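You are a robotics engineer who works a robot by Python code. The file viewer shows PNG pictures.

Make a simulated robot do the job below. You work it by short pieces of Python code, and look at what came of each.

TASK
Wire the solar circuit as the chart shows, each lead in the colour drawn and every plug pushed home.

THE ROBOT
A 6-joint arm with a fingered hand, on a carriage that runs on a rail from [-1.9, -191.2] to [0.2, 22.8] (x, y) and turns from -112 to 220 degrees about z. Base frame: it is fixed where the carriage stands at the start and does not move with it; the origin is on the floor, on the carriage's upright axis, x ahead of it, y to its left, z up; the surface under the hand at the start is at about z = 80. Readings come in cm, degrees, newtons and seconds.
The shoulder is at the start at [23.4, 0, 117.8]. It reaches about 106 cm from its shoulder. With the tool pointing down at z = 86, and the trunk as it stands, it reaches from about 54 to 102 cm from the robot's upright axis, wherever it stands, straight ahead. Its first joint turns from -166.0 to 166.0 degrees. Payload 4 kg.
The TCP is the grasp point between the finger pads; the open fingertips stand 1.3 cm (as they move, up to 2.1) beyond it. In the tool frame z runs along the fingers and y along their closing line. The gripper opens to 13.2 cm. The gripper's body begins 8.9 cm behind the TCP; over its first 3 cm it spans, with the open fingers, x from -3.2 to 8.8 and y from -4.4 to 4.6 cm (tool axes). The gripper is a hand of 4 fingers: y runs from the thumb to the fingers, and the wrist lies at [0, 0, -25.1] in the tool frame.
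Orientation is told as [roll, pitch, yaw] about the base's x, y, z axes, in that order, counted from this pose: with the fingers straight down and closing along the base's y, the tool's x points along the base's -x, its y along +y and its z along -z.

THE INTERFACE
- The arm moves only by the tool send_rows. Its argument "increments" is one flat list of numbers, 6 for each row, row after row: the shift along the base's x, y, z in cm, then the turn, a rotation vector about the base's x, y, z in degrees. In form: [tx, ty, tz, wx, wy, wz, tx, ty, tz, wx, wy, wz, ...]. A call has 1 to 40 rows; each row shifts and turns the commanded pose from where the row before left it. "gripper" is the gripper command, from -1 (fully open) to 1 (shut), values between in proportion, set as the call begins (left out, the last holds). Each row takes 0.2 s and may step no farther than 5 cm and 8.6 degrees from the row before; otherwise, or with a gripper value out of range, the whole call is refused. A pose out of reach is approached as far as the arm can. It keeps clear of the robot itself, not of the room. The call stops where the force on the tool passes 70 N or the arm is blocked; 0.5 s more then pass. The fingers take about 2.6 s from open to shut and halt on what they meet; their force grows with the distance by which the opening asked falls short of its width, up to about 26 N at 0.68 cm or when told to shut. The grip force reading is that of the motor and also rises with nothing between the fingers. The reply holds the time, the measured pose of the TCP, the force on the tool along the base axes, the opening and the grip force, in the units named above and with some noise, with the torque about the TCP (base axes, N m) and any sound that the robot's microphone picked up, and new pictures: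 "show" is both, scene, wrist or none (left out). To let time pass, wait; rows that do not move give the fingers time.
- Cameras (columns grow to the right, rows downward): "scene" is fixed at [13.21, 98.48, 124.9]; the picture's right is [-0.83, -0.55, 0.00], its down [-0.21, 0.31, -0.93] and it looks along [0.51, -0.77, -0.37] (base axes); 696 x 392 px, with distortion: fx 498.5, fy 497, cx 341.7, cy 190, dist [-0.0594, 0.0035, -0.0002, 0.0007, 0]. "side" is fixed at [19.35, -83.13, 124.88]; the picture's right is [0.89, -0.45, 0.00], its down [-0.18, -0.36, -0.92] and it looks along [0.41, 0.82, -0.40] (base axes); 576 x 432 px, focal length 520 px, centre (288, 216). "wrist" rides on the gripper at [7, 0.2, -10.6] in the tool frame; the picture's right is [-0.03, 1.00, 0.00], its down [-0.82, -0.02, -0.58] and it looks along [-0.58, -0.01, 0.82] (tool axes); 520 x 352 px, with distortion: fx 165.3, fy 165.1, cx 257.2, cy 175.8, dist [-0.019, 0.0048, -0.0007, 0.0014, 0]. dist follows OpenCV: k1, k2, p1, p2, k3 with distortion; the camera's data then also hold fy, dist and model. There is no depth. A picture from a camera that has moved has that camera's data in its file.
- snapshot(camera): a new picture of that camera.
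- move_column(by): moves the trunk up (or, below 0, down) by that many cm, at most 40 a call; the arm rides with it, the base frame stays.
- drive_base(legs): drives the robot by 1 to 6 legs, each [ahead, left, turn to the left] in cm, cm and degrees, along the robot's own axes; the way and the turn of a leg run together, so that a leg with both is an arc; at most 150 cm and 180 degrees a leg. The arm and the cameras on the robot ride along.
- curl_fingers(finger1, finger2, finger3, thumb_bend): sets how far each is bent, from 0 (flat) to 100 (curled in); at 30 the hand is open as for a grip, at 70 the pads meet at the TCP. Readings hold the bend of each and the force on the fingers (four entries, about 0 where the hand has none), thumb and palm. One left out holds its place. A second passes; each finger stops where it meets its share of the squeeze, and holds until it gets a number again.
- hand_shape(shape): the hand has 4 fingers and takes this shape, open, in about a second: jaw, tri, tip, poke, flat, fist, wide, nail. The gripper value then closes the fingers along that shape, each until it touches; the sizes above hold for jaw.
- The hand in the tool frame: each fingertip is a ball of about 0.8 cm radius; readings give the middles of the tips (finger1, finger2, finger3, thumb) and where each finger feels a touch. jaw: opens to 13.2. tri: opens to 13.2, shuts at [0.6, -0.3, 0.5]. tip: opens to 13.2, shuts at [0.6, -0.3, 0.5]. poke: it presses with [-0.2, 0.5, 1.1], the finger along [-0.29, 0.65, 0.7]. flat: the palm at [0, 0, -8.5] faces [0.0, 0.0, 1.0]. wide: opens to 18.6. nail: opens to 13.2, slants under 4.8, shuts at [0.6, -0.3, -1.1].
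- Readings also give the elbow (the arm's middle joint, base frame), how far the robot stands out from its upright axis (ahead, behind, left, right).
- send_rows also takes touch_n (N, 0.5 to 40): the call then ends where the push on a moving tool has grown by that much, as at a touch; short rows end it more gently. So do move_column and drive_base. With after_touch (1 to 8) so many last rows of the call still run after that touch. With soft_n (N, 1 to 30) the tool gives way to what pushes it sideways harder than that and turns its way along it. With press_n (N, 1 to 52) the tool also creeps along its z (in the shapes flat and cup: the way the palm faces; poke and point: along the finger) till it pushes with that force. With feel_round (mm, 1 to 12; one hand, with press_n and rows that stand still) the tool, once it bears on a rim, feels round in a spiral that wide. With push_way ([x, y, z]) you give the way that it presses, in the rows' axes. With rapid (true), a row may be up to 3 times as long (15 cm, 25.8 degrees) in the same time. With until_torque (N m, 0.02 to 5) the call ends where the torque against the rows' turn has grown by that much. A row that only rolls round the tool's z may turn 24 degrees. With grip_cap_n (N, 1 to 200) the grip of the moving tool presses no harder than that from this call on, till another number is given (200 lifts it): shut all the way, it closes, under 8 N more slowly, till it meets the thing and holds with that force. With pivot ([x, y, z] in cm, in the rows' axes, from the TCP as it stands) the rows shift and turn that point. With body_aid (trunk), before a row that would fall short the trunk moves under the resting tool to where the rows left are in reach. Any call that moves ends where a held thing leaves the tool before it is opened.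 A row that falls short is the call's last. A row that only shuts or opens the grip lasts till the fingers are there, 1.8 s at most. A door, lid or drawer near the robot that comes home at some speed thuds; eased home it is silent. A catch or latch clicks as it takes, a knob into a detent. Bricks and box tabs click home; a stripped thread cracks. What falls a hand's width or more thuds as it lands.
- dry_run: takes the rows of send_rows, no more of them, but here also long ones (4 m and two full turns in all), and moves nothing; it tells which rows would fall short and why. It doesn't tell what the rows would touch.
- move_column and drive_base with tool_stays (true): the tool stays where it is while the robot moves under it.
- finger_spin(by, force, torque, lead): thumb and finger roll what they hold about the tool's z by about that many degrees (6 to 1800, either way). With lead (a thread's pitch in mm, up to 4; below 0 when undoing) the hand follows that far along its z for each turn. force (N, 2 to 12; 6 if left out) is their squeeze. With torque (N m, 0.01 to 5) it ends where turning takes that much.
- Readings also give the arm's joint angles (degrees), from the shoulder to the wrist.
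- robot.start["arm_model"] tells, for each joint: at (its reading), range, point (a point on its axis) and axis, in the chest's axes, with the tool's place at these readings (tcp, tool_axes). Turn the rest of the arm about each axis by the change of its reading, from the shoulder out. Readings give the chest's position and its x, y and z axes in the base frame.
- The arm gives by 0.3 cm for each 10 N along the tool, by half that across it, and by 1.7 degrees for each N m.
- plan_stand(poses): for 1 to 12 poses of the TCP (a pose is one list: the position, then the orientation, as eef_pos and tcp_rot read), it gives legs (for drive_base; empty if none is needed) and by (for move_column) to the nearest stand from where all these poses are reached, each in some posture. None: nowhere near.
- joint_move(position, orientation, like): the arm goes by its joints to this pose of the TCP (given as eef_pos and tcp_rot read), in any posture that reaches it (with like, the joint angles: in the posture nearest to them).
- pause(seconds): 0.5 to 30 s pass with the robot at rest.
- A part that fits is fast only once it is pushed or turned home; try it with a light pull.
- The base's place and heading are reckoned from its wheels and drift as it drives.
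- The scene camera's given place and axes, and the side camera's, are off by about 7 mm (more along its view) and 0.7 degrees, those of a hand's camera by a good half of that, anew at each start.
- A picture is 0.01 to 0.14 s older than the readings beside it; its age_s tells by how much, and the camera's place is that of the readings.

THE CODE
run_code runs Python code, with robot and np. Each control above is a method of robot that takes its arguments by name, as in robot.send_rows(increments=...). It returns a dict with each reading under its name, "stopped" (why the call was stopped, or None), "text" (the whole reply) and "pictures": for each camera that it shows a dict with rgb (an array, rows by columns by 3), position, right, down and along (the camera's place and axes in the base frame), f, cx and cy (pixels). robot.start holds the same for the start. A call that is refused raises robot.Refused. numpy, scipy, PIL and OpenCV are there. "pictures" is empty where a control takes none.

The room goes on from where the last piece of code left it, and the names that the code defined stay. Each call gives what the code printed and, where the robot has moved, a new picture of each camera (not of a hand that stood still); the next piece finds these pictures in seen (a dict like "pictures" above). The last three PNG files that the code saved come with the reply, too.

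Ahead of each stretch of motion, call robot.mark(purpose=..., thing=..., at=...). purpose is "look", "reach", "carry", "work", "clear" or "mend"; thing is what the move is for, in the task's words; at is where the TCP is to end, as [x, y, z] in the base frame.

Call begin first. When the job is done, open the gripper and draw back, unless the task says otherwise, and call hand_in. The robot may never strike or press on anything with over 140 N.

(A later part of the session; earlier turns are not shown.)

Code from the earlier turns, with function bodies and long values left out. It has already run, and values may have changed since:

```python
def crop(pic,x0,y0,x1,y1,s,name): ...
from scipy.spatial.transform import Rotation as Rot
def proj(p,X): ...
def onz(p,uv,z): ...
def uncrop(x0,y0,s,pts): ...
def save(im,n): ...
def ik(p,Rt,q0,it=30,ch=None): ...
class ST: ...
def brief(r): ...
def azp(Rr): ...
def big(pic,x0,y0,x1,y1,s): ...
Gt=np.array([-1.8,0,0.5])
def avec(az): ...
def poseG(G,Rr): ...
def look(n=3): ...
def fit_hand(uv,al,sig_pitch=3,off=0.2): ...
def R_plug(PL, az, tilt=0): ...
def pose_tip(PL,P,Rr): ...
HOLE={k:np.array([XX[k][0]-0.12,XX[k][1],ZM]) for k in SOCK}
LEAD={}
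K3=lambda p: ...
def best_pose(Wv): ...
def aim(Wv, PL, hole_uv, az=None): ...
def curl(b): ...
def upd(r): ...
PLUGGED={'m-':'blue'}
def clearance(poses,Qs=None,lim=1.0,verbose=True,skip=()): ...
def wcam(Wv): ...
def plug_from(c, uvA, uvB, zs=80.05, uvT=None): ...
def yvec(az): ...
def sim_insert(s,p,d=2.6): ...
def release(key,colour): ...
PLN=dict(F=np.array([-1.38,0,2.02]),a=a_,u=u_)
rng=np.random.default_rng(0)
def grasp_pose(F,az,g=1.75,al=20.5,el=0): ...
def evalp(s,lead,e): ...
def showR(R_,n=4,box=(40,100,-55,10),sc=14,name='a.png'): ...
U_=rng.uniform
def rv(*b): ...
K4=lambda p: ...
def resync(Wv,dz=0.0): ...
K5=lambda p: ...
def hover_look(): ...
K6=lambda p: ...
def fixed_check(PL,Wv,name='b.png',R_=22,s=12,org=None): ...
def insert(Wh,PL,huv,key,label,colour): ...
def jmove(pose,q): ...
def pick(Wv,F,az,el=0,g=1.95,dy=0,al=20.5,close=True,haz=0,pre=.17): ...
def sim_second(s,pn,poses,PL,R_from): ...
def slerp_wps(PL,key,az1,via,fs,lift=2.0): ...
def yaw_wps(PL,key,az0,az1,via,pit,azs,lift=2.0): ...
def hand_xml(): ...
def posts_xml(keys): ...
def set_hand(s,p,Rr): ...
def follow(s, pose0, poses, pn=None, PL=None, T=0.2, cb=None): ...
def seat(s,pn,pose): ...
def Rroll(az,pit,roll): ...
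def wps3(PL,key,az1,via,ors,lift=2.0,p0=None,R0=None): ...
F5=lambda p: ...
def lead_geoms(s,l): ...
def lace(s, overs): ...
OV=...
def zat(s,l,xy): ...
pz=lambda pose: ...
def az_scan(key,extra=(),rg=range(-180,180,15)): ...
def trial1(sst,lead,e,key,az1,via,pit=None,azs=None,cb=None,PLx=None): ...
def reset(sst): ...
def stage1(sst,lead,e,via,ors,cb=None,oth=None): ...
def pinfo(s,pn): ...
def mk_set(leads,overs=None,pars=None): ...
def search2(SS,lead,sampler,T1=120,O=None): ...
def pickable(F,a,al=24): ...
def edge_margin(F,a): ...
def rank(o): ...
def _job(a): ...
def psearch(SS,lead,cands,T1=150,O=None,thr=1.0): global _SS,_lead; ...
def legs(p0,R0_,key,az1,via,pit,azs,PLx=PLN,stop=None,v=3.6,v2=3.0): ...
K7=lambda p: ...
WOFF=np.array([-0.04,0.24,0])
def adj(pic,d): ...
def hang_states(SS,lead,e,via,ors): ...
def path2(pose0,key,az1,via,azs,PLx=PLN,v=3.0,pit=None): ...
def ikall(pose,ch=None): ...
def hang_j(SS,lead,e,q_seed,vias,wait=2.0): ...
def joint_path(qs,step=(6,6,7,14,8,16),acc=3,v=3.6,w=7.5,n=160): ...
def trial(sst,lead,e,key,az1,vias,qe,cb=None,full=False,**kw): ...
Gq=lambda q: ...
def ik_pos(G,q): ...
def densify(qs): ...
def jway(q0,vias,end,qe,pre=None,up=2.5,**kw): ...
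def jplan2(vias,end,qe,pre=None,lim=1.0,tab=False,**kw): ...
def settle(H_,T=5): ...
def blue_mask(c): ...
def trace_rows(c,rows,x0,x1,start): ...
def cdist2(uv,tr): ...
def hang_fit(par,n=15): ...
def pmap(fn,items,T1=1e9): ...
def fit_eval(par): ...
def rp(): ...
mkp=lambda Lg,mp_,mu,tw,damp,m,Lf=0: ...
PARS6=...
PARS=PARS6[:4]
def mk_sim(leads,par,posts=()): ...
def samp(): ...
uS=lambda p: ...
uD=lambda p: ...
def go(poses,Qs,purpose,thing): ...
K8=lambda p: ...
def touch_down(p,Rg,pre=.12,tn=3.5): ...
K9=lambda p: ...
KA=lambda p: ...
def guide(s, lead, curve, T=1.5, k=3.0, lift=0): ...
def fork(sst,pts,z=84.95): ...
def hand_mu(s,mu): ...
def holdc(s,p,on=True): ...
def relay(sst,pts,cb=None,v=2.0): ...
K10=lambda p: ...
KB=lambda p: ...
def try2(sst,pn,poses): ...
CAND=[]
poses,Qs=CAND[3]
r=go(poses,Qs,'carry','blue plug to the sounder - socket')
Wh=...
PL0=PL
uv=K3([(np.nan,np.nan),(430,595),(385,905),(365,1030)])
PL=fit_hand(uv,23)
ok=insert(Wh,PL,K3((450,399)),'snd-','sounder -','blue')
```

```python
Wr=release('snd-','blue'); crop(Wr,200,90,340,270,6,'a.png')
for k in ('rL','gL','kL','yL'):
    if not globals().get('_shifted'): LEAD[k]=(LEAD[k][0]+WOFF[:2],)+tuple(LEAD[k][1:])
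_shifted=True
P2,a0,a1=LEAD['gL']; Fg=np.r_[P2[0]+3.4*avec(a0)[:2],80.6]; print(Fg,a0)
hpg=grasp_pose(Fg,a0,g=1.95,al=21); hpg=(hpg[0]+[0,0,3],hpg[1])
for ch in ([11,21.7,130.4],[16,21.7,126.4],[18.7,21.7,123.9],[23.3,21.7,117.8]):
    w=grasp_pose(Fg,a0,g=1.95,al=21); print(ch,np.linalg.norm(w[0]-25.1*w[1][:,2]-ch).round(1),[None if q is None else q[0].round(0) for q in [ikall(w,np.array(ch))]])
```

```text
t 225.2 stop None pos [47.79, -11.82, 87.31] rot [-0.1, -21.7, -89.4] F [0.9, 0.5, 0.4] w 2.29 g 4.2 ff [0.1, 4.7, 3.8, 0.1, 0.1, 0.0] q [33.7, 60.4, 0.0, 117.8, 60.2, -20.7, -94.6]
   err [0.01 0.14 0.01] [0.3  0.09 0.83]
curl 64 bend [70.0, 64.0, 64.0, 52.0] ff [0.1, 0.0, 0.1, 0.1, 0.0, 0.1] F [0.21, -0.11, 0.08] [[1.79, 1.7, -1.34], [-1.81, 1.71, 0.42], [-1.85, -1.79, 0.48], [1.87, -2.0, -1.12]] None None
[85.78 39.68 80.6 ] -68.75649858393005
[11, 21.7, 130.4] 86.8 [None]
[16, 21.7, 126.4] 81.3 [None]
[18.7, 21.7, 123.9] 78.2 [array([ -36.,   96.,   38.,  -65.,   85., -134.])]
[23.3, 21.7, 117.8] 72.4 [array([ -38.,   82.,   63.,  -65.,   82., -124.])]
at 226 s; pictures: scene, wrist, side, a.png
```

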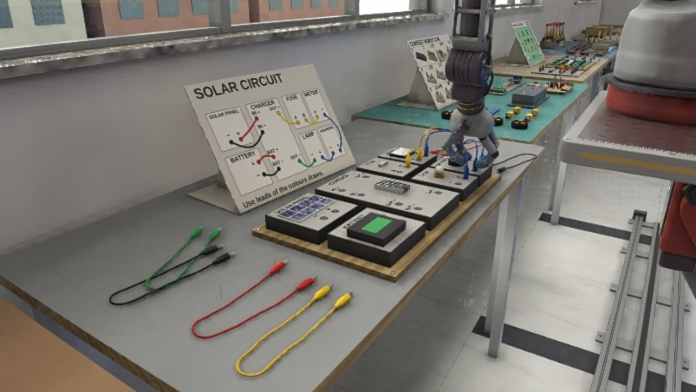

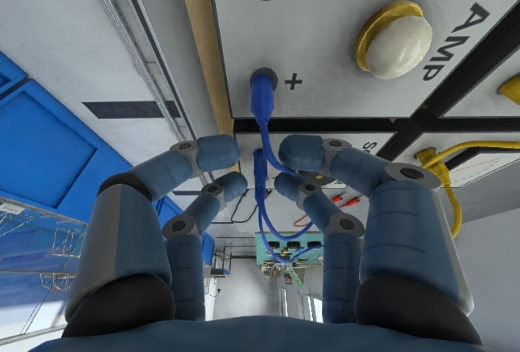

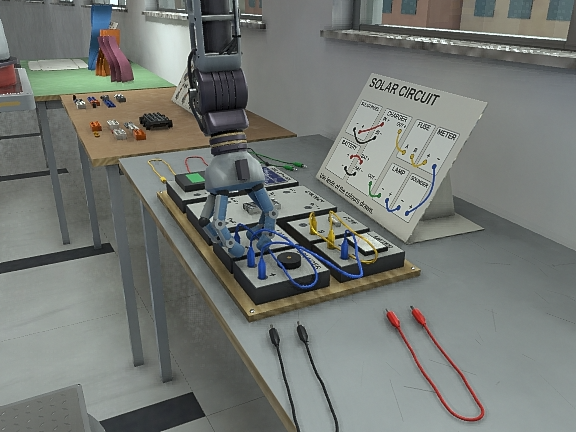

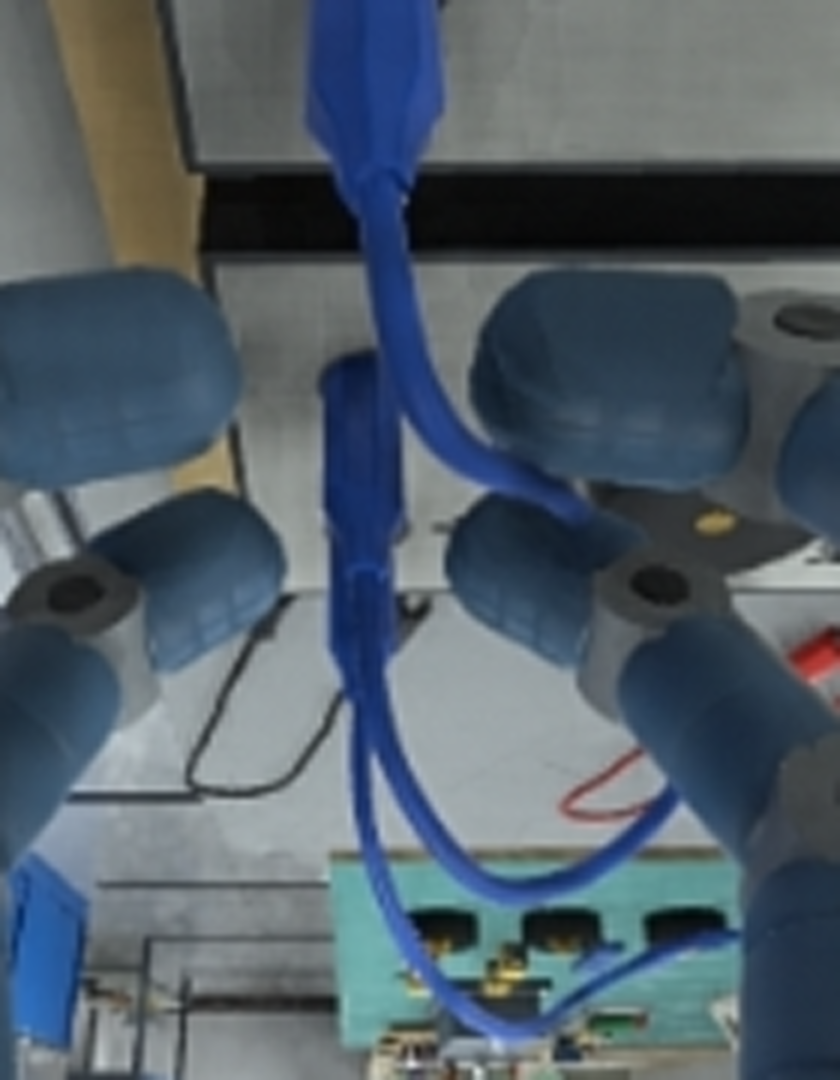

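```python
wg=np.array([-65,85,-134.]); w0=ST.q[3:]
poses,Qs=jplan2([([48.5,-12.5,94],w0),([68,24,104],w0+(wg-w0)*.55)],None,None,pre=(ST.cp+[0,0,3],ST.cR),w=8.2,tab=True)
r=go(poses,Qs,'reach','green lead')
if r:
    robot.mark(purpose='reach',thing='green lead',at=[float(x) for x in ST.cp-[0,0,6.5]]); pb=ST.p.copy()
    r=upd(robot.move_column(by=-6.5)); brief(r); print(r['chest position'],ST.p-pb); Wk=look(3); ST.cp=best_pose(Wk)[0].copy(); print(np.degrees(Rot.from_matrix(best_pose(Wk)[1]@ST.cR.T).as_rotvec()))
```

```text
rows 20 margin [130.  58.  20. 101.  78.  56.] q6 nearest 0: 0.1 end [  -4.   44.  102.   -9.   37. -116.]
close: [(('tip', 'plug snd-'), (0.78, 0))]
soft [4, 5, 7, 9, 12, 14, 17, 19, 21, 23, 25, 27, 29, 30, 32, 34, 36, 38, 40, 41]
0 [ 47.84 -13.77  88.68] [ 90. 112.] roll 0 [ 33.  59. 119.  62. -21. -96.]
1 [ 48.07 -13.42  90.97] [ 91. 112.] roll 1 [ 33.  55. 121.  63. -20. -97.]
2 [ 49.15 -11.7   93.75] [ 95. 112.] roll 2 [ 32.  51. 124.  59. -19. -96.]
3 [50.59 -9.16 94.87] [102. 109.] roll 2 [ 30.  49. 126.  54. -15. -97.]
4 [51.9  -6.7  95.56] [110. 106.] roll 3 [ 29.  47. 126.  49. -11. -98.]
5 [53.19 -4.28 96.22] [117. 104.] roll 3 [  28.   46.  127.   45.   -8. -100.]
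6 [54.45 -1.88 96.87] [125. 102.] roll 4 [  26.   44.  126.   40.   -4. -101.]
7 [55.7   0.48 97.51] [132. 100.] roll 4 [  25.   43.  126.   36.   -0. -102.]
8 [56.9   2.79 98.14] [140.  99.] roll 5 [  23.   43.  125.   31.    4. -104.]
9 [58.09  5.05 98.75] [148.  97.] roll 5 [  21.   42.  124.   27.    7. -105.]
10 [59.25  7.26 99.35] [155.  96.] roll 5 [  19.   42.  122.   23.   11. -106.]
11 [60.38  9.44 99.94] [163.  95.] roll 5 [  16.   41.  120.   19.   14. -108.]
12 [ 61.49  11.58 100.52] [171.  94.] roll 4 [  14.   41.  118.   15.   17. -109.]
13 [ 62.58  13.68 101.09] [179.  93.] roll 3 [  11.   41.  116.   11.   21. -110.]
14 [ 63.67  15.76 101.66] [-173.   92.] roll 3 [   8.   42.  113.    7.   24. -111.]
15 [ 64.75  17.82 102.22] [-166.   90.] roll 1 [   6.   42.  111.    3.   27. -113.]
16 [ 65.83  19.88 102.78] [-158.   89.] roll 0 [   3.   42.  108.   -1.   31. -114.]
17 [ 66.92  21.94 103.35] [-151.   87.] roll -1 [  -0.   43.  105.   -5.   34. -115.]
18 [ 67.64  23.31 103.77] [-145.   86.] roll -2 [  -3.   43.  103.   -7.   36. -116.]
19 [ 68.  24. 104.] [-143.   85.] roll -3 [  -4.   44.  102.   -9.   37. -116.]
dry: every row is in reach
fingertips at the last pose, as now bent (base frame): [[64.2, 23.6, 106.0], [66.9, 25.6, 103.9], [69.1, 22.7, 104.0], [66.5, 20.5, 106.0]]
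t 230.6 stop None pos [66.56, 23.12, 104.64] rot [-2.8, 5.6, 37.3] F [0.2, 0.4, -0.4] w 2.35 g 0.0 ff [0.0, 0.0, 0.1, 0.1, 0.0, 0.1] q [-3.6, 43.8, 0.0, 101.8, -8.9, 37.8, -116.6]
   err [-0.02  0.15 -0.02] [-0.19  0.39  0.52]
t 232.0 stop None pos [66.52, 23.13, 98.15] rot [-2.8, 5.6, 37.3] F [0.3, 0.7, -0.4] w 2.35 g 0.0 ff [0.0, 0.1, 0.0, 0.0, 0.1, 0.0] q [-4.1, 37.9, 0.0, 115.9, -10.9, 29.7, -113.6]
[18.43, 21.94, 124.2] [-0.04  0.01 -6.49]
[-0.13  0.34  0.55]
at 232 s; pictures: scene, wrist, side
```

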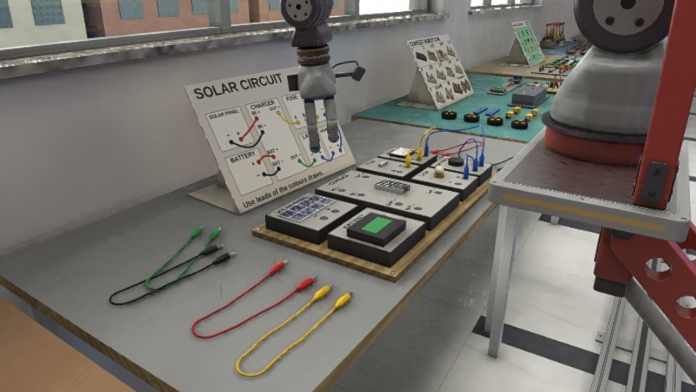

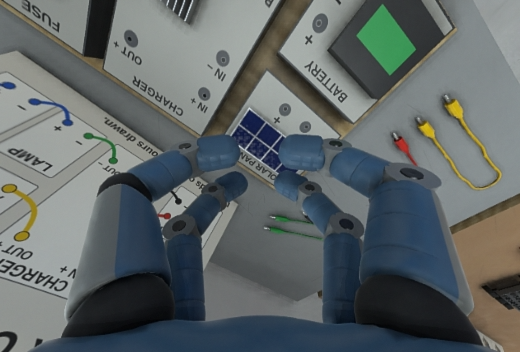

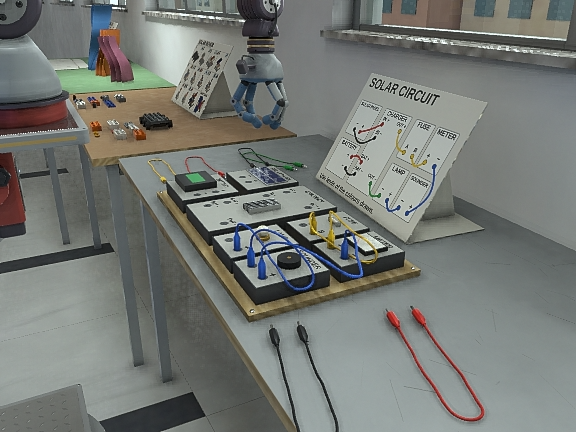

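```python
qe=ikall(hpg)[0]; print(qe,np.linalg.norm(hpg[0]-25.1*hpg[1][:,2]-[0,0,3.5]-ST.chest))
poses,Qs=jplan2([([77,37,93],ST.q[3:]*.45+qe[3:]*.55)],hpg,qe,up=2.5,w=8.2,lim=2.5)
r=go(poses,Qs,'reach','outer plug of the green lead')
if r: Wv=look(); crop(Wv,225,135,305,225,12,'a.png')
```

```text
[ -35.33   91.84   43.95  -65.5    84.35 -132.82] 78.60871306879672
rows 16 margin [129.  26.  31.  99.  31.  39.] q6 nearest 0: 29.2 end [ -35.   92.   44.  -65.   84. -133.]
close: []
soft [39, 40, 42, 44, 46, 48, 50, 52, 54, 55, 57, 58, 59, 60, 61, 61]
dry: every row is in reach
fingertips at the last pose, as now bent (base frame): [[83.4, 41.1, 87.8], [83.5, 40.7, 83.8], [86.9, 42.0, 83.7], [87.0, 42.3, 87.7]]
t 235.7 stop None pos [85.18, 41.22, 85.56] rot [1.6, 69.3, 113.0] F [0.0, -0.9, -0.5] w 2.35 g 0.1 ff [0.1, 0.0, 0.1, 0.0, 0.0, 0.0] q [-35.1, 92.1, 0.0, 43.4, -65.6, 84.7, -133.7]
   err [ 0.04 -0.11 -0.12] [-0.49  0.41  0.26]
at 236 s; pictures: scene, wrist, side, a.png
```

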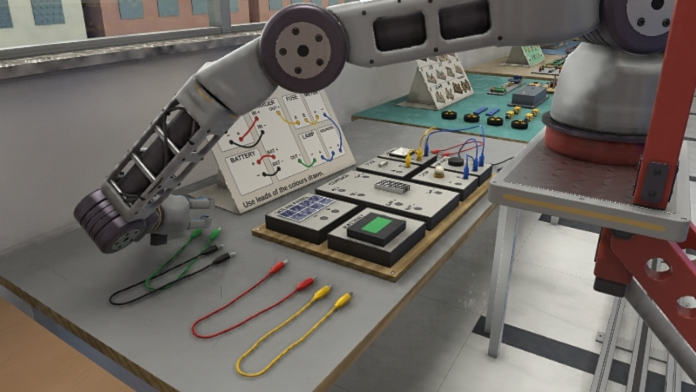

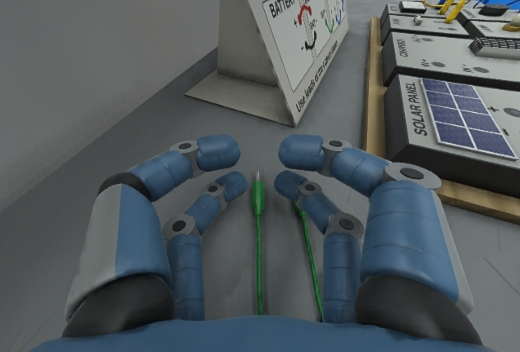

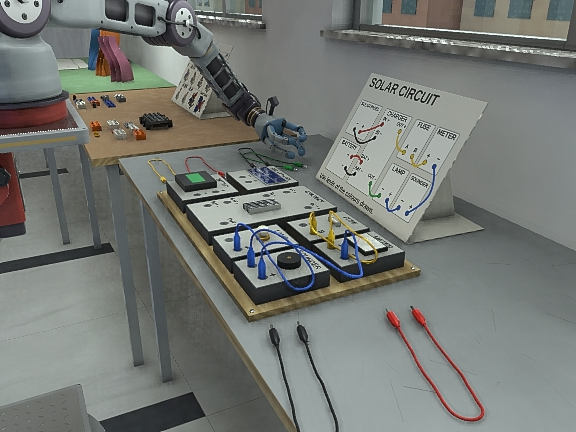

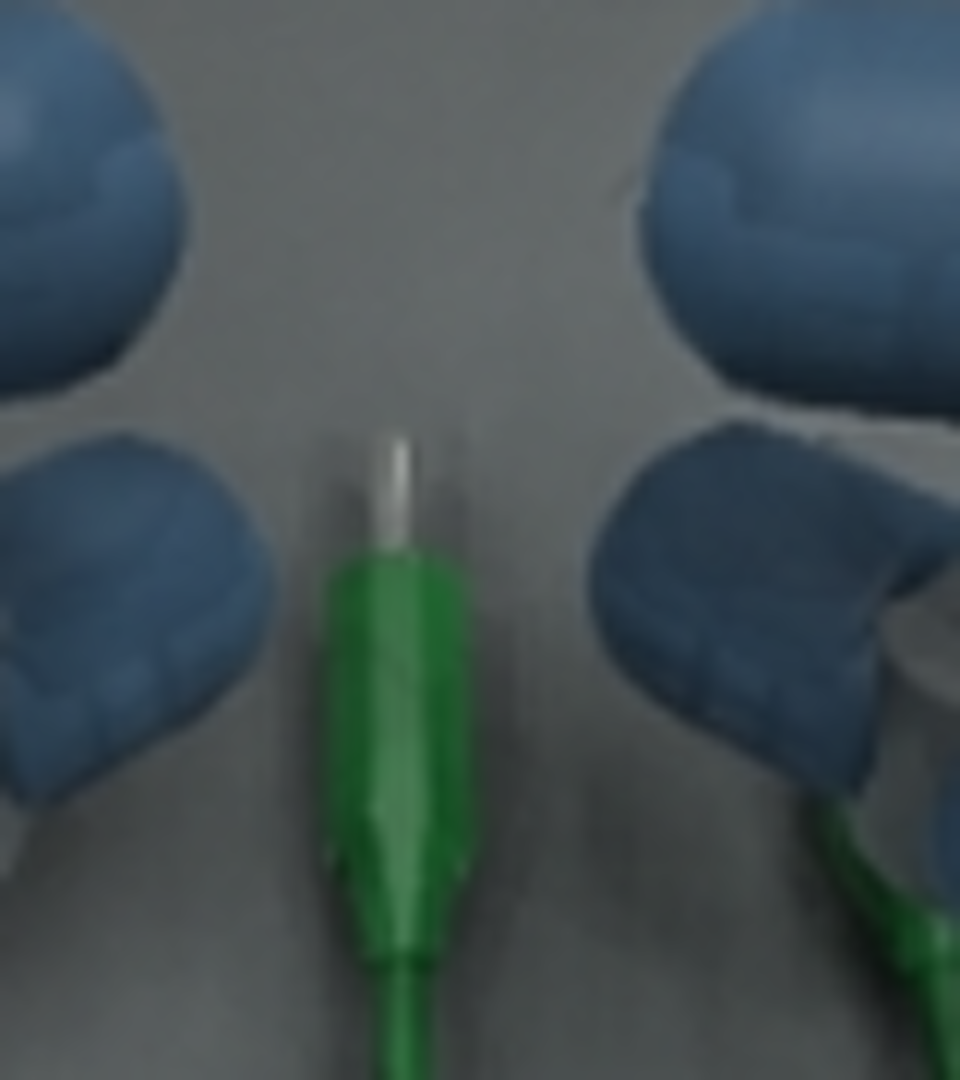

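```python
def pick(Wv,F,az,el=0,g=1.95,dy=0,al=21,close=True,haz=0,pre=.2):
    pb,Rb=best_pose(Wv); off=ST.cp-pb; E=ST.cR@Rb.T
    p,Rg=grasp_pose(F,az,g=g,el=el,al=al); G=p+Rg@Gt
    Rg=Rroll(az+haz,al-min(el,0),0.3); p=poseG(G,Rg)[0]+off+dy*yvec(az); clearance([(p,Rg)],lim=0.4); Rg=E@Rg
    r,tt=touch_down(p,Rg,pre=pre,tn=4.0)
    good=tt[0] is None and tt[3] is None and any(t is not None for t in tt) and all(t is None or (abs(t[1])<2.3 and t[2]>0.7) for t in tt)
    Wa=look(2); ims=[big(Wa,225,135,305,225,9)]; resync(Wa,-0.02*r['mean force'][2] if r.get('mean force') else -.1)
    if good and close:
        curl(75); Wa=look(2); ims.append(big(Wa,225,135,305,225,9))
    else: print('NOT CLOSED')
    save(np.hstack(ims),'a.png'); return Wa
Fq,azq=plug_from(wcam(Wv),K4((394,550)),K4((404,960)),uvT=K4((394,432)))
nb=onz(wcam(Wv),K4((940,958)),80.85)[0]; print('neighbour',(nb-Fq)@yvec(azq),(nb-Fq)@avec(azq))
robot.mark(purpose='reach',thing='outer plug of the green lead',at=[float(x) for x in grasp_pose(Fq,azq,g=1.95)[0]])
Wg=pick(Wv,Fq,azq,dy=-.3)
```

```text
pin 1.56 F [86.21 39.63 80.6 ] az -68.1 len 3.42
neighbour 3.982175418040931 -3.4701231624966877
close: [(('dist', 'table'), (0.04, 0)), (('tip', 'table'), (0.12, 0))]
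t 239.5 stop None pos [85.9, 41.38, 82.7] rot [-1.1, 69.1, 110.7] F [-0.4, 0.4, 5.9] w 2.35 g 3.2 ff [0.1, 5.8, 0.1, 0.0, 0.0, 0.1] q [-35.0, 98.1, 0.0, 34.7, -65.8, 85.1, -135.5]
   err [ 0.19 -0.11  0.61] [-0.49  0.43 -0.08]
G [85.85 41.55 80.84] mean [0.05, -0.13, 5.2] [None, [-2.35, 1.68, 1.38], None, None]
curl 75 bend [70.0, 66.0, 71.0, 52.0] ff [0.1, 11.5, 7.3, 0.0, 0.1, 0.1] F [-1.16, -0.14, 5.21] [[1.79, 1.7, -1.34], [-1.75, 1.47, 0.49], [-1.82, -0.76, 0.23], [1.87, -2.0, -1.12]] [None, [-1.99, 1.06, 0.76], [-1.96, -0.19, 0.25], None] None
at 241 s; pictures: scene, wrist, side, a.png
```

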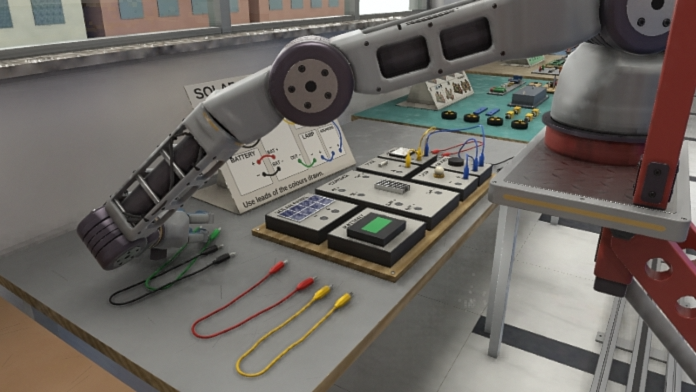

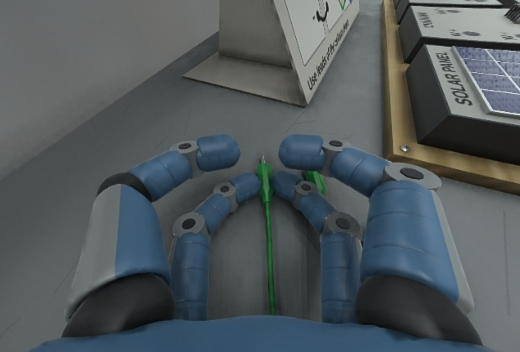

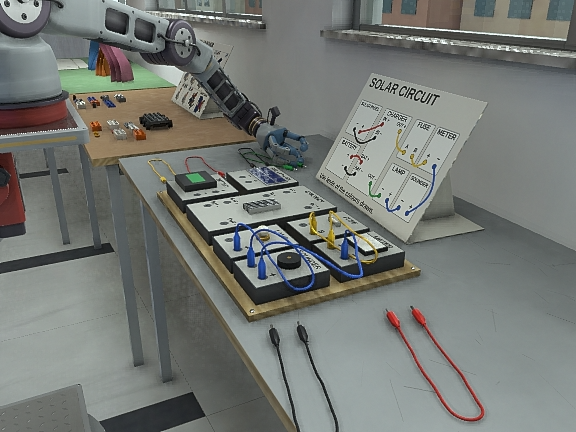

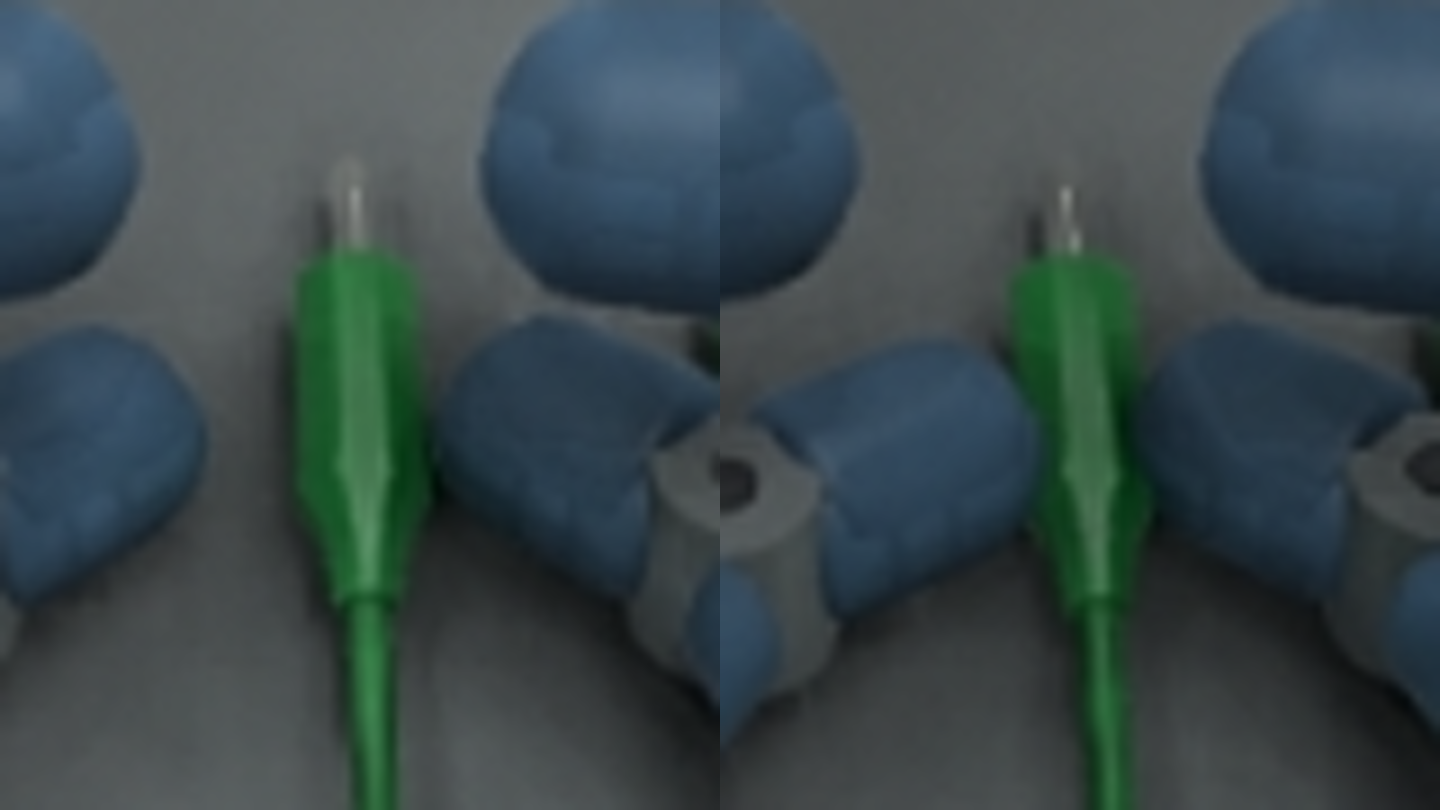

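```python
PL=fit_hand(K5([(1062,150),(1072,255),(1092,505),(1100,600)]),21)
def mk_set(leads,overs=None,pars=None):
    out=[]
    for par in pars or PARS:
        s=mk_sim(leads,par,list(PLUGGED)); hand_mu(s,.6)
        if overs: lace(s,overs)
        out.append((s,s.state()))
    return out
SGK=mk_set(['gL','kL'],OV[('gL','kL')],PARS6[:3])
for s,st in SGK: print([(zat(s,'gL',xy)[2],zat(s,'kL',xy)[2]) for l,xy in OV[('gL','kL')]],pinfo(s,'gL0'),pinfo(s,'kL0'))
qpick=ST.q.copy()
for VB in ([([83,45,101],(-40,60,-140)),([77,43,123],(8,52,-160))],[([80,49,101],(-40,60,-140)),([76,46,123],(8,52,-160))],[([84,42,101],(-40,60,-140)),([80,38,123],(8,52,-160))]):
    H_,poses,Qs=hang_j(SGK,'gL',0,qpick,VB,wait=1.5); print(VB,len(poses),np.round(azp(poses[-1][1])),Qs[-1].round(0)); clearance(poses,Qs,3)
    for h in H_: print('   ',pinfo(h[0],'gL1'),'|',pinfo(h[0],'kL0'),'|',pinfo(h[0],'kL1'))
```

```text
F [-1.24  0.23  2.32] pitch 22.9 yaw -2.4 g 1.98 tip [-0.61  0.16  3.79] res [-0.21  1.29  0.23 -1.48 -0.11 -3.59  0.02  2.06  0.55  0.64]
[(np.float64(80.52), np.float64(80.17)), (np.float64(80.18), np.float64(80.52)), (np.float64(80.26), np.float64(80.53)), (np.float64(80.17), np.float64(80.58))] gL0 [86.1 39.7 80.5] az -67 el 0 kL0 [77.1 43.1 80.5] az -103 el -0
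[(np.float64(80.52), np.float64(80.17)), (np.float64(80.18), np.float64(80.51)), (np.float64(80.25), np.float64(80.52)), (np.float64(80.16), np.float64(80.58))] gL0 [86.9 39.9 80.5] az -64 el -0 kL0 [77.3 43.  80.5] az -103 el -0
[(np.float64(80.52), np.float64(80.17)), (np.float64(80.17), np.float64(80.52)), (np.float64(80.28), np.float64(80.51)), (np.float64(80.17), np.float64(80.57))] gL0 [85.9 39.6 80.5] az -69 el -0 kL0 [77.1 43.  80.5] az -103 el -0
[([83, 45, 101], (-40, 60, -140)), ([77, 43, 123], (8, 52, -160))] 16 [-99. 101.] [ -16.   24.   93.    8.   52. -160.]
close: [(('dist', 'table'), (0.72, 0)), (('tip', 'table'), (0.8, 0)), (('mid', 'table'), (1.38, 0)), (('prox', 'table'), (2.31, 0)), (('pod', 'table'), (2.43, 0))]
    gL1 [76.2 45.9 87.3] az -117 el -86 | kL0 [76.8 39.  80.5] az -141 el 0 | kL1 [71.8 44.7 80.5] az -148 el 0
    gL1 [78.7 43.  88.7] az -77 el -80 | kL0 [78.5 38.5 80.5] az -126 el -0 | kL1 [72.5 43.5 80.5] az -133 el -0
    gL1 [77.5 46.3 87.5] az -87 el -86 | kL0 [82.2 39.4 80.5] az -97 el -0 | kL1 [72.7 43.7 80.5] az -106 el 0
[([80, 49, 101], (-40, 60, -140)), ([76, 46, 123], (8, 52, -160))] 16 [-96. 101.] [ -19.   24.   92.    8.   52. -160.]
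close: [(('dist', 'table'), (0.73, 0)), (('tip', 'table'), (0.81, 0)), (('mid', 'table'), (1.38, 0)), (('prox', 'table'), (2.31, 0)), (('pod', 'table'), (2.43, 0))]
    gL1 [76.4 47.3 87.3] az -85 el -84 | kL0 [77.3 41.9 80.5] az -123 el -0 | kL1 [72.4 44.3 80.5] az -122 el 0
    gL1 [78.2 44.9 88.9] az -73 el -78 | kL0 [78.8 41.6 80.5] az -105 el -0 | kL1 [73.  43.5 80.5] az -107 el 0
    gL1 [77.  51.4 87.6] az -5 el -88 | kL0 [78.4 42.5 80.5] az -108 el -0 | kL1 [72.8 43.7 80.5] az -105 el 0
[([84, 42, 101], (-40, 60, -140)), ([80, 38, 123], (8, 52, -160))] 16 [-104.  101.] [ -11.   26.   91.    8.   52. -160.]
close: [(('dist', 'table'), (0.73, 0)), (('tip', 'table'), (0.81, 0)), (('mid', 'table'), (1.39, 0)), (('prox', 'table'), (2.32, 0)), (('pod', 'table'), (2.44, 0))]
    gL1 [79.9 41.9 87.4] az -127 el -87 | kL0 [76.2 36.1 80.5] az -160 el 0 | kL1 [71.6 45.2 80.5] az -171 el 0
    gL1 [80.6 39.3 88.6] az -93 el -82 | kL0 [78.  34.3 80.5] az -140 el 0 | kL1 [72.2 44.1 80.5] az -161 el 0
    gL1 [80.4 41.3 87.6] az -104 el -86 | kL0 [83.1 39.1 80.5] az -94 el -0 | kL1 [72.4 43.7 80.5] az -110 el 0
at 241 s; pictures: none, as the robot has not moved
```

```python
VG=[([80,51,101],(-40,60,-140)),([76,49,123],(8,52,-158))]
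H_,poses,Qs=hang_j(SGK,'gL',0,qpick,VG,wait=1.5)
for h in H_: print('   ',pinfo(h[0],'gL1'),'|',pinfo(h[0],'kL0'),'|',pinfo(h[0],'kL1'))
poses,Qs=jplan2(VG,None,None,pre=(ST.cp+[0,0,2.2],ST.cR),v=3.2)
r=go(poses,Qs,'carry','green lead, up and free of the black lead')
if r: print(r['fingertips'],r.get('touch')); Wt=look(2); crop(Wt,220,110,305,220,9,'a.png')
```

```text
gL1 [76.5 50.1 87.3] az -84 el -83 | kL0 [77.5 42.9 80.5] az -115 el 0 | kL1 [72.4 44.1 80.5] az -112 el -0
    gL1 [78.1 48.3 88.9] az -72 el -78 | kL0 [79.1 42.6 80.5] az -100 el -0 | kL1 [73.4 43.7 80.5] az -101 el -0
    gL1 [78.2 51.2 87.5] az -56 el -83 | kL0 [77.7 43.2 80.5] az -111 el -0 | kL1 [72.7 43.8 80.5] az -105 el -0
rows 17 margin [128.  20.  33.  98.  30.  14.] q6 nearest 0: 52.0 end [ -21.   26.   91.    8.   52. -158.]
close: [(('dist', 'table'), (0.7, 0)), (('tip', 'table'), (0.79, 0))]
soft [61, 62, 62, 63, 64, 65, 66, 67, 68, 69, 69, 69, 70, 70, 70, 70, 70]
dry: every row is in reach
fingertips at the last pose, as now bent (base frame): [[73.7, 45.2, 123.7], [74.5, 49.0, 122.7], [76.7, 48.8, 123.1], [77.5, 44.9, 124.0]]
t 244.4 stop None pos [75.77, 46.99, 122.98] rot [-7.6, -10.4, 86.3] F [0.2, 0.7, 0.1] w 2.35 g 6.5 ff [0.1, 7.1, 6.9, 0.0, 0.0, 0.0] q [-21.0, 25.8, 0.0, 90.5, 7.7, 52.5, -158.5]
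   err [-0.02 -0.16 -0.17] [-0.49  0.37  0.69]
[[1.79, 1.7, -1.34], [-1.75, 1.47, 0.49], [-1.82, -0.76, 0.23], [1.87, -2.0, -1.12]] [None, [-1.78, 1.05, 0.54], [-1.91, -0.17, 0.22], None]
at 245 s; pictures: scene, wrist, side, a.png
```

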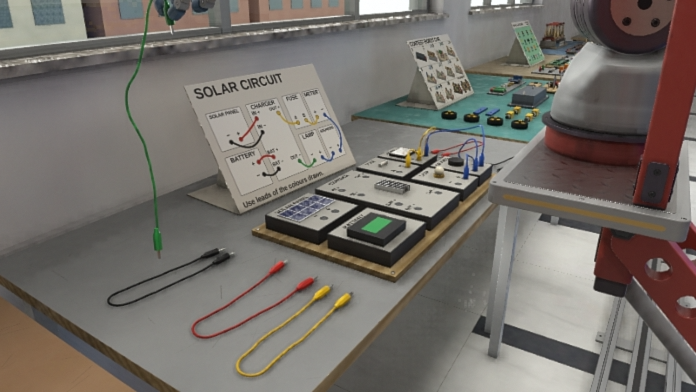

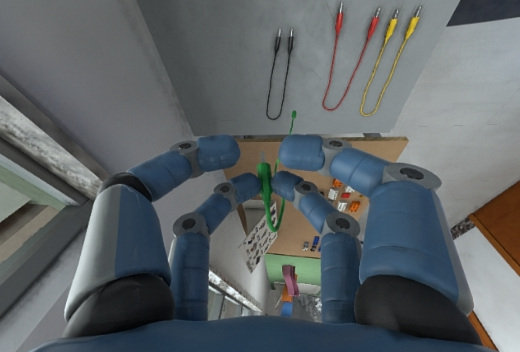

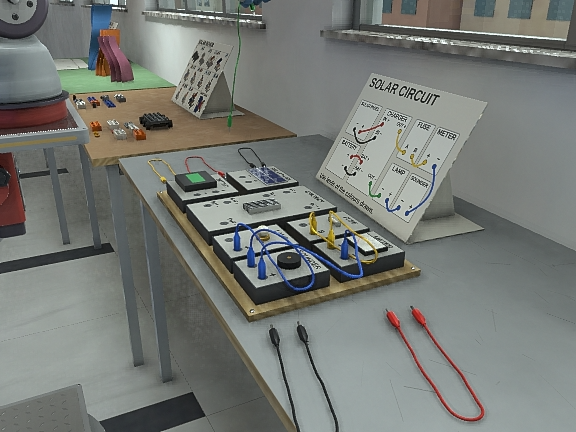

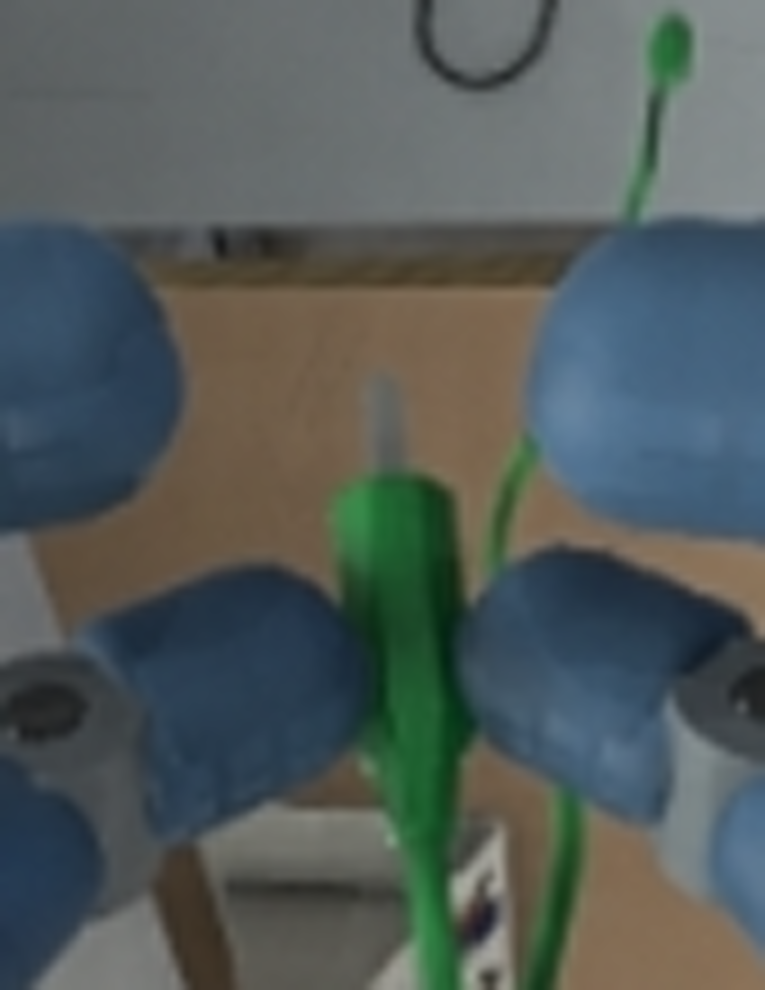

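```python
PL=fit_hand(uncrop(220,110,9,np.array([(381,370),(392,473),(np.nan,np.nan),(422,845)])),22)
def shift_state(h,d):
    s,st,po,q=h[:4]; st=[x.copy() for x in st]; d=np.array(d,float); st[0][:3]+=d/100; st[2][:]+=d/100
    pose=(po[0]+d,po[1]); return (s,st,pose,ik(*pose,q,ch=ST.chest)[0])
def hang_at(H_,pn,G,w,T=3):
    out=[]
    for h in H_:
        s=reset(h[:2]); poses,Qs=jway(h[3],[(G,w)],None,None,acc=6); follow(s,h[2],poses,pn); out.append((s,s.state(),poses[-1],Qs[-1]))
    return settle(out,T)
SG6=mk_set(['gL'],pars=PARS6); HG,_,_=hang_j(SG6,'gL',0,qpick,VG,wait=.5); HG=settle(HG,2)
HW={}
for nm,w in (('a',(0,62,-160)),('b',(0,62,-120)),('c',(0,62,-80))):
    HW[nm]=hang_at(HG,'gL0',[66,12,125],w); print(nm,np.round(azp(HW[nm][0][2][1])),HW[nm][0][3].round(0),[h[0].curve('gL')[-1].round(1).tolist() for h in HW[nm]])
QE={}
for key,azs in (('lamp-',(75,90,105)),('out-',(-120,-150,60,90))):
    for a in azs:
        po=pose_tip(PLN,HOLE[key]+[0,0,1],R_plug(PLN,a)); QE[key,a]=ikall(po)[1].round(0).tolist(); print(key,a,QE[key,a])
az_scan('lamp-'); az_scan('out-')
```

```text
F [-1.11  0.18  2.18] pitch 26.5 yaw -2.7 g 1.89 tip [-0.4   0.1   3.61] res [-0.14 -0.54  0.21  1.27 -0.1  -0.89 -0.51  1.49]
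a [-124.   90.] [  14.   12.  106.    0.   62. -160.] [[69.0, 16.5, 87.2], [69.2, 17.0, 88.3], [69.0, 16.8, 87.5], [69.0, 17.2, 87.6], [68.9, 16.3, 87.2], [69.0, 16.8, 87.5]]
b [-163.   90.] [  13.   11.  107.    0.   62. -120.] [[71.1, 13.6, 87.2], [71.7, 13.9, 88.3], [71.4, 13.8, 87.5], [71.6, 14.1, 87.6], [71.0, 13.6, 87.2], [71.4, 13.8, 87.5]]
c [159.  90.] [ 11.  11. 107.   0.  62. -80.] [[71.0, 10.1, 87.2], [71.6, 10.0, 88.3], [71.4, 10.1, 87.4], [71.7, 10.1, 87.6], [70.9, 10.1, 87.2], [71.3, 10.1, 87.5]]
lamp- 75 [24.0, 48.0, 136.0, 71.0, -22.0, -79.0]
lamp- 90 [25.0, 48.0, 140.0, 48.0, -25.0, -72.0]
lamp- 105 [28.0, 48.0, 144.0, 31.0, -30.0, -72.0]
out- -120 [46.0, 48.0, 133.0, -103.0, -20.0, -94.0]
out- -150 [46.0, 48.0, 142.0, -55.0, -25.0, -113.0]
out- 60 [13.0, 48.0, 133.0, 105.0, -20.0, -87.0]
out- 90 [12.0, 48.0, 141.0, 57.0, -24.0, -67.0]
lamp- () -180:2.0/36 -165:2.0/38 -150:2.0/40 -135:2.0/43 -120:1.6/45 -105:1.2/47 -90:0.6/49 -75:-0.7/50 -60:-0.7/51 -45:-0.5/51 -30:0.1/51 -15:0.4/50 0:-0.3/49 15:-0.9/47 30:-0.6/45 45:0.8/43 60:1.1/40 75:1.2/38 90:1.8/36 105:2.0/34 120:2.0/33 135:2.0/33 150:2.0/33 165:2.0/34
out- () -180:2.0/32 -165:2.0/34 -150:2.0/36 -135:2.0/38 -120:2.0/41 -105:2.0/43 -90:2.0/45 -75:2.0/46 -60:2.0/47 -45:1.6/48 -30:0.8/48 -15:1.0/47 0:1.4/47 15:2.0/45 30:1.4/44 45:1.0/42 60:0.9/39 75:1.2/37 90:2.0/35 105:2.0/33 120:2.0/31 135:2.0/30 150:2.0/30 165:2.0/31
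at 245 s; pictures: none, as the robot has not moved
```

```python
def lay_vias(G0,w0,key,qe,f,dv,fw):
    # via points as offsets from the straight line between the halt and the socket
    G1=HOLE[key]+[0,0,7]; w1=np.array(qe[3:]); return [((G0+(G1-G0)*a+np.array(d)).round(1),w0+(w1-w0)*b) for a,d,b in zip(f,dv,fw)]
def trial(k,lead,e,key,az1,qe,hw,T,f,dv,fw,v,cb=None,full=False):
    h=HW[hw][k]; s=reset(h[:2]); tip=s.curve(lead)[-1 if e==0 else 0]; h=shift_state(h,np.array(T)-tip); s=reset(h[:2]); pn=lead+str(e)
    end=pose_tip(PLN,HOLE[key]+[0,0,1.0],R_plug(PLN,az1)); G0=h[2][0]+h[2][1]@Gt
    poses,Qs=jway(h[3],lay_vias(G0,h[3][3:],key,qe,f,dv,fw),end,qe,v=v)
    follow(s,h[2],poses,pn,cb=cb); s.wait(.4)
    if full: seat(s,pn,poses[-1])
    else: set_hand(s,[0,0,200],np.eye(3)); sim_insert(s,pn)
    PLUGGED[key]='x'; o=evalp(s,lead,e); del PLUGGED[key]; o['n']=len(poses); return o
def samp():
    key,az1=list(QE)[rng.integers(len(QE))]
    return dict(e=0,key=key,az1=az1,qe=QE[key,az1],hw=str(rng.choice(['a','b','c'])),T=rv((66,71.5),(9,15),(85.5,85.5)),f=[.3,.7],dv=[rv((-3,5),(-6,3),(-3,5)),rv((-4,7),(-6,4),(-3,4))],fw=rv((0.1,.6),(.6,1)),v=round(U_(1.8,2.6),1))
OG=psearch(list(range(6)),'gL',[samp() for _ in range(1500)],480,thr=1.2); showR(OG,6,(38,85,-35,45),13)
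```

```text
555 tried; all good 113
0 3.13 {'e': 0, 'key': 'out-', 'az1': -150, 'qe': [46.0, 48.0, 142.0, -55.0, -25.0, -113.0], 'hw': 'c', 'T': [71.0, 12.9, 85.5], 'f': [0.3, 0.7], 'dv': [[1.8, -2.5, 1.6], [2.8, -0.6, 1.6]], 'fw': [0.1, 0.6], 'v': 2.5} 19
     F [71.16 10.71 84.65] az 54 el 0 clr (1.05, 'box9') soft 6.8 apex [58.43 -6.4  84.38]
     F [72.68 11.71 84.61] az 53 el -0 clr (2.1, 'box9') soft 7.2 apex [59.74 -5.35 84.48]
     F [70.87 10.73 84.65] az 53 el 0 clr (0.87, 'box9') soft 7.4 apex [57.54 -6.13 84.37]
     F [71.58 11.06 84.65] az 55 el 0 clr (1.38, 'box9') soft 6.5 apex [59.68 -6.72 84.34]
     F [71.06 10.3  84.64] az 51 el -0 clr (0.92, 'box9') soft 7.7 apex [57.34 -6.34 84.55]
     F [71.53 10.53 84.65] az 55 el -0 clr (1.33, 'box9') soft 6.3 apex [58.68 -6.43 84.39]
1 3.04 {'e': 0, 'key': 'out-', 'az1': 60, 'qe': [13.0, 48.0, 133.0, 105.0, -20.0, -87.0], 'hw': 'c', 'T': [68.0, 14.2, 85.5], 'f': [0.3, 0.7], 'dv': [[4.3, 0.7, 4.3], [0.7, 3.0, -1.5]], 'fw': [0.4, 0.8], 'v': 2.4} 24
     F [65.88 13.45 84.64] az 54 el -9 clr (1.93, 'box9') soft 11.2 apex [52.77 -3.81 84.84]
     F [65.99 12.64 84.64] az 51 el -9 clr (1.56, 'box9') soft 11.1 apex [52.66 -4.39 84.91]
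     F [66.36 12.86 84.64] az 50 el -8 clr (1.84, 'box9') soft 11.3 apex [52.7  -3.94 84.79]
     F [66.27 12.5  84.64] az 49 el -9 clr (1.6, 'box9') soft 11.3 apex [52.68 -4.32 84.75]
     F [66.14 13.17 84.64] az 50 el -9 clr (2.07, 'box9') soft 11.6 apex [52.74 -3.86 84.85]
     F [65.52 13.72 84.64] az 62 el -8 clr (1.5, 'box9') soft 10.7 apex [59.16 -6.04 84.28]
2 2.99 {'e': 0, 'key': 'out-', 'az1': -150, 'qe': [46.0, 48.0, 142.0, -55.0, -25.0, -113.0], 'hw': 'c', 'T': [70.2, 11.2, 85.5], 'f': [0.3, 0.7], 'dv': [[0.3, -2.2, -1.6], [0.1, -3.1, 1.1]], 'fw': [0.3, 0.9], 'v': 2.4} 20
     F [70.4   7.97 84.64] az 7 el -2 clr (1.63, 'box9') soft 19.0 apex [55.48 -1.02 84.36]
     F [72.   10.15 84.62] az -13 el 0 clr (1.36, 'box9') soft 23.6 apex [55.35  5.31 84.24]
     F [70.35  8.4  84.64] az 13 el -3 clr (1.6, 'box9') soft 17.1 apex [56.14 -4.71 85.43]
     F [71.8  10.08 84.63] az -16 el -0 clr (1.29, 'box9') soft 23.8 apex [53.57  7.39 84.25]
     F [70.24  8.82 84.65] az 37 el -0 clr (0.58, 'box9') soft 8.3 apex [53.09 -4.18 85.75]
     F [70.58  8.25 84.65] az -25 el 0 clr (0.65, 'box9') soft 22.8 apex [54.21  5.4  84.27]
3 2.97 {'e': 0, 'key': 'out-', 'az1': 90, 'qe': [12.0, 48.0, 141.0, 57.0, -24.0, -67.0], 'hw': 'a', 'T': [70.8, 9.9, 85.5], 'f': [0.3, 0.7], 'dv': [[-0.2, 1.5, -2.3], [5.3, -1.8, 1.4]], 'fw': [0.4, 0.6], 'v': 2.0} 25
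     F [71.33  7.46 84.64] az 35 el 0 clr (0.89, 'box9') soft 7.8 apex [57.55 -8.04 86.18]
     F [72.04  6.37 84.63] az 33 el -0 clr (1.32, 'box9') soft 7.4 apex [57.22 -8.32 86.16]
     F [71.78  7.53 84.62] az 38 el -0 clr (1.15, 'box9') soft 7.4 apex [57.78 -8.04 85.58]
     F [71.72  7.5  84.64] az 36 el -0 clr (1.12, 'box9') soft 7.7 apex [57.94 -8.21 85.31]
     F [71.09  7.81 84.65] az 46 el 0 clr (0.86, 'box9') soft 6.1 apex [56.85 -7.81 86.07]
     F [71.86  6.79 84.65] az 33 el 0 clr (1.21, 'box9') soft 7.8 apex [57.62 -8.34 85.79]
4 2.80 {'e': 0, 'key': 'out-', 'az1': -150, 'qe': [46.0, 48.0, 142.0, -55.0, -25.0, -113.0], 'hw': 'b', 'T': [70.8, 12.7, 85.5], 'f': [0.3, 0.7], 'dv': [[3.9, -5.0, 0.2], [-3.7, -0.6, 3.4]], 'fw': [0.2, 0.8], 'v': 2.6} 20
     F [70.38 10.46 84.69] az -8 el -0 clr (0.83, 'box9') soft 23.3 apex [54.75  3.61 84.27]
     F [71.19 11.42 84.61] az -8 el 0 clr (1.2, 'box9') soft 24.3 apex [55.29  4.74 84.28]
     F [70.31  9.25 84.63] az -11 el 0 clr (0.68, 'box9') soft 22.4 apex [53.28  4.06 84.27]
     F [71.21 11.29 84.63] az -9 el 0 clr (1.21, 'box9') soft 24.2 apex [52.94  6.87 84.27]
     F [70.41  9.88 84.64] az -8 el 0 clr (0.81, 'box9') soft 22.7 apex [53.62  3.86 84.27]
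     F [70.53 10.4  84.62] az -12 el -0 clr (0.75, 'box9') soft 23.6 apex [54.86  4.2  84.27]
5 2.80 {'e': 0, 'key': 'out-', 'az1': -150, 'qe': [46.0, 48.0, 142.0, -55.0, -25.0, -113.0], 'hw': 'b', 'T': [70.5, 13.3, 85.5], 'f': [0.3, 0.7], 'dv': [[-2.3, -1.9, -2.9], [0.5, -2.9, -0.1]], 'fw': [0.1, 0.6], 'v': 2.0} 23
     F [70.54 11.59 84.64] az 57 el -0 clr (0.79, 'box9') soft 6.8 apex [58.82 -6.2  84.39]
     F [72.66 16.12 84.62] az 59 el -0 clr (2.63, 'box9') soft 9.3 apex [62.02 -2.58 84.65]
     F [70.01 11.65 84.64] az 45 el -0 clr (0.82, 'box9') soft 9.0 apex [57.7  -5.82 84.58]
     F [70.35 12.31 84.65] az 61 el -0 clr (0.82, 'box9') soft 6.0 apex [60.06 -6.42 84.36]
     F [69.73 11.47 84.63] az 44 el -0 clr (0.77, 'box9') soft 8.9 apex [57.62 -6.05 84.45]
     F [71.2  11.61 84.65] az 58 el 0 clr (1.2, 'box9') soft 6.2 apex [59.26 -6.01 84.39]
at 245 s; pictures: a.png
```

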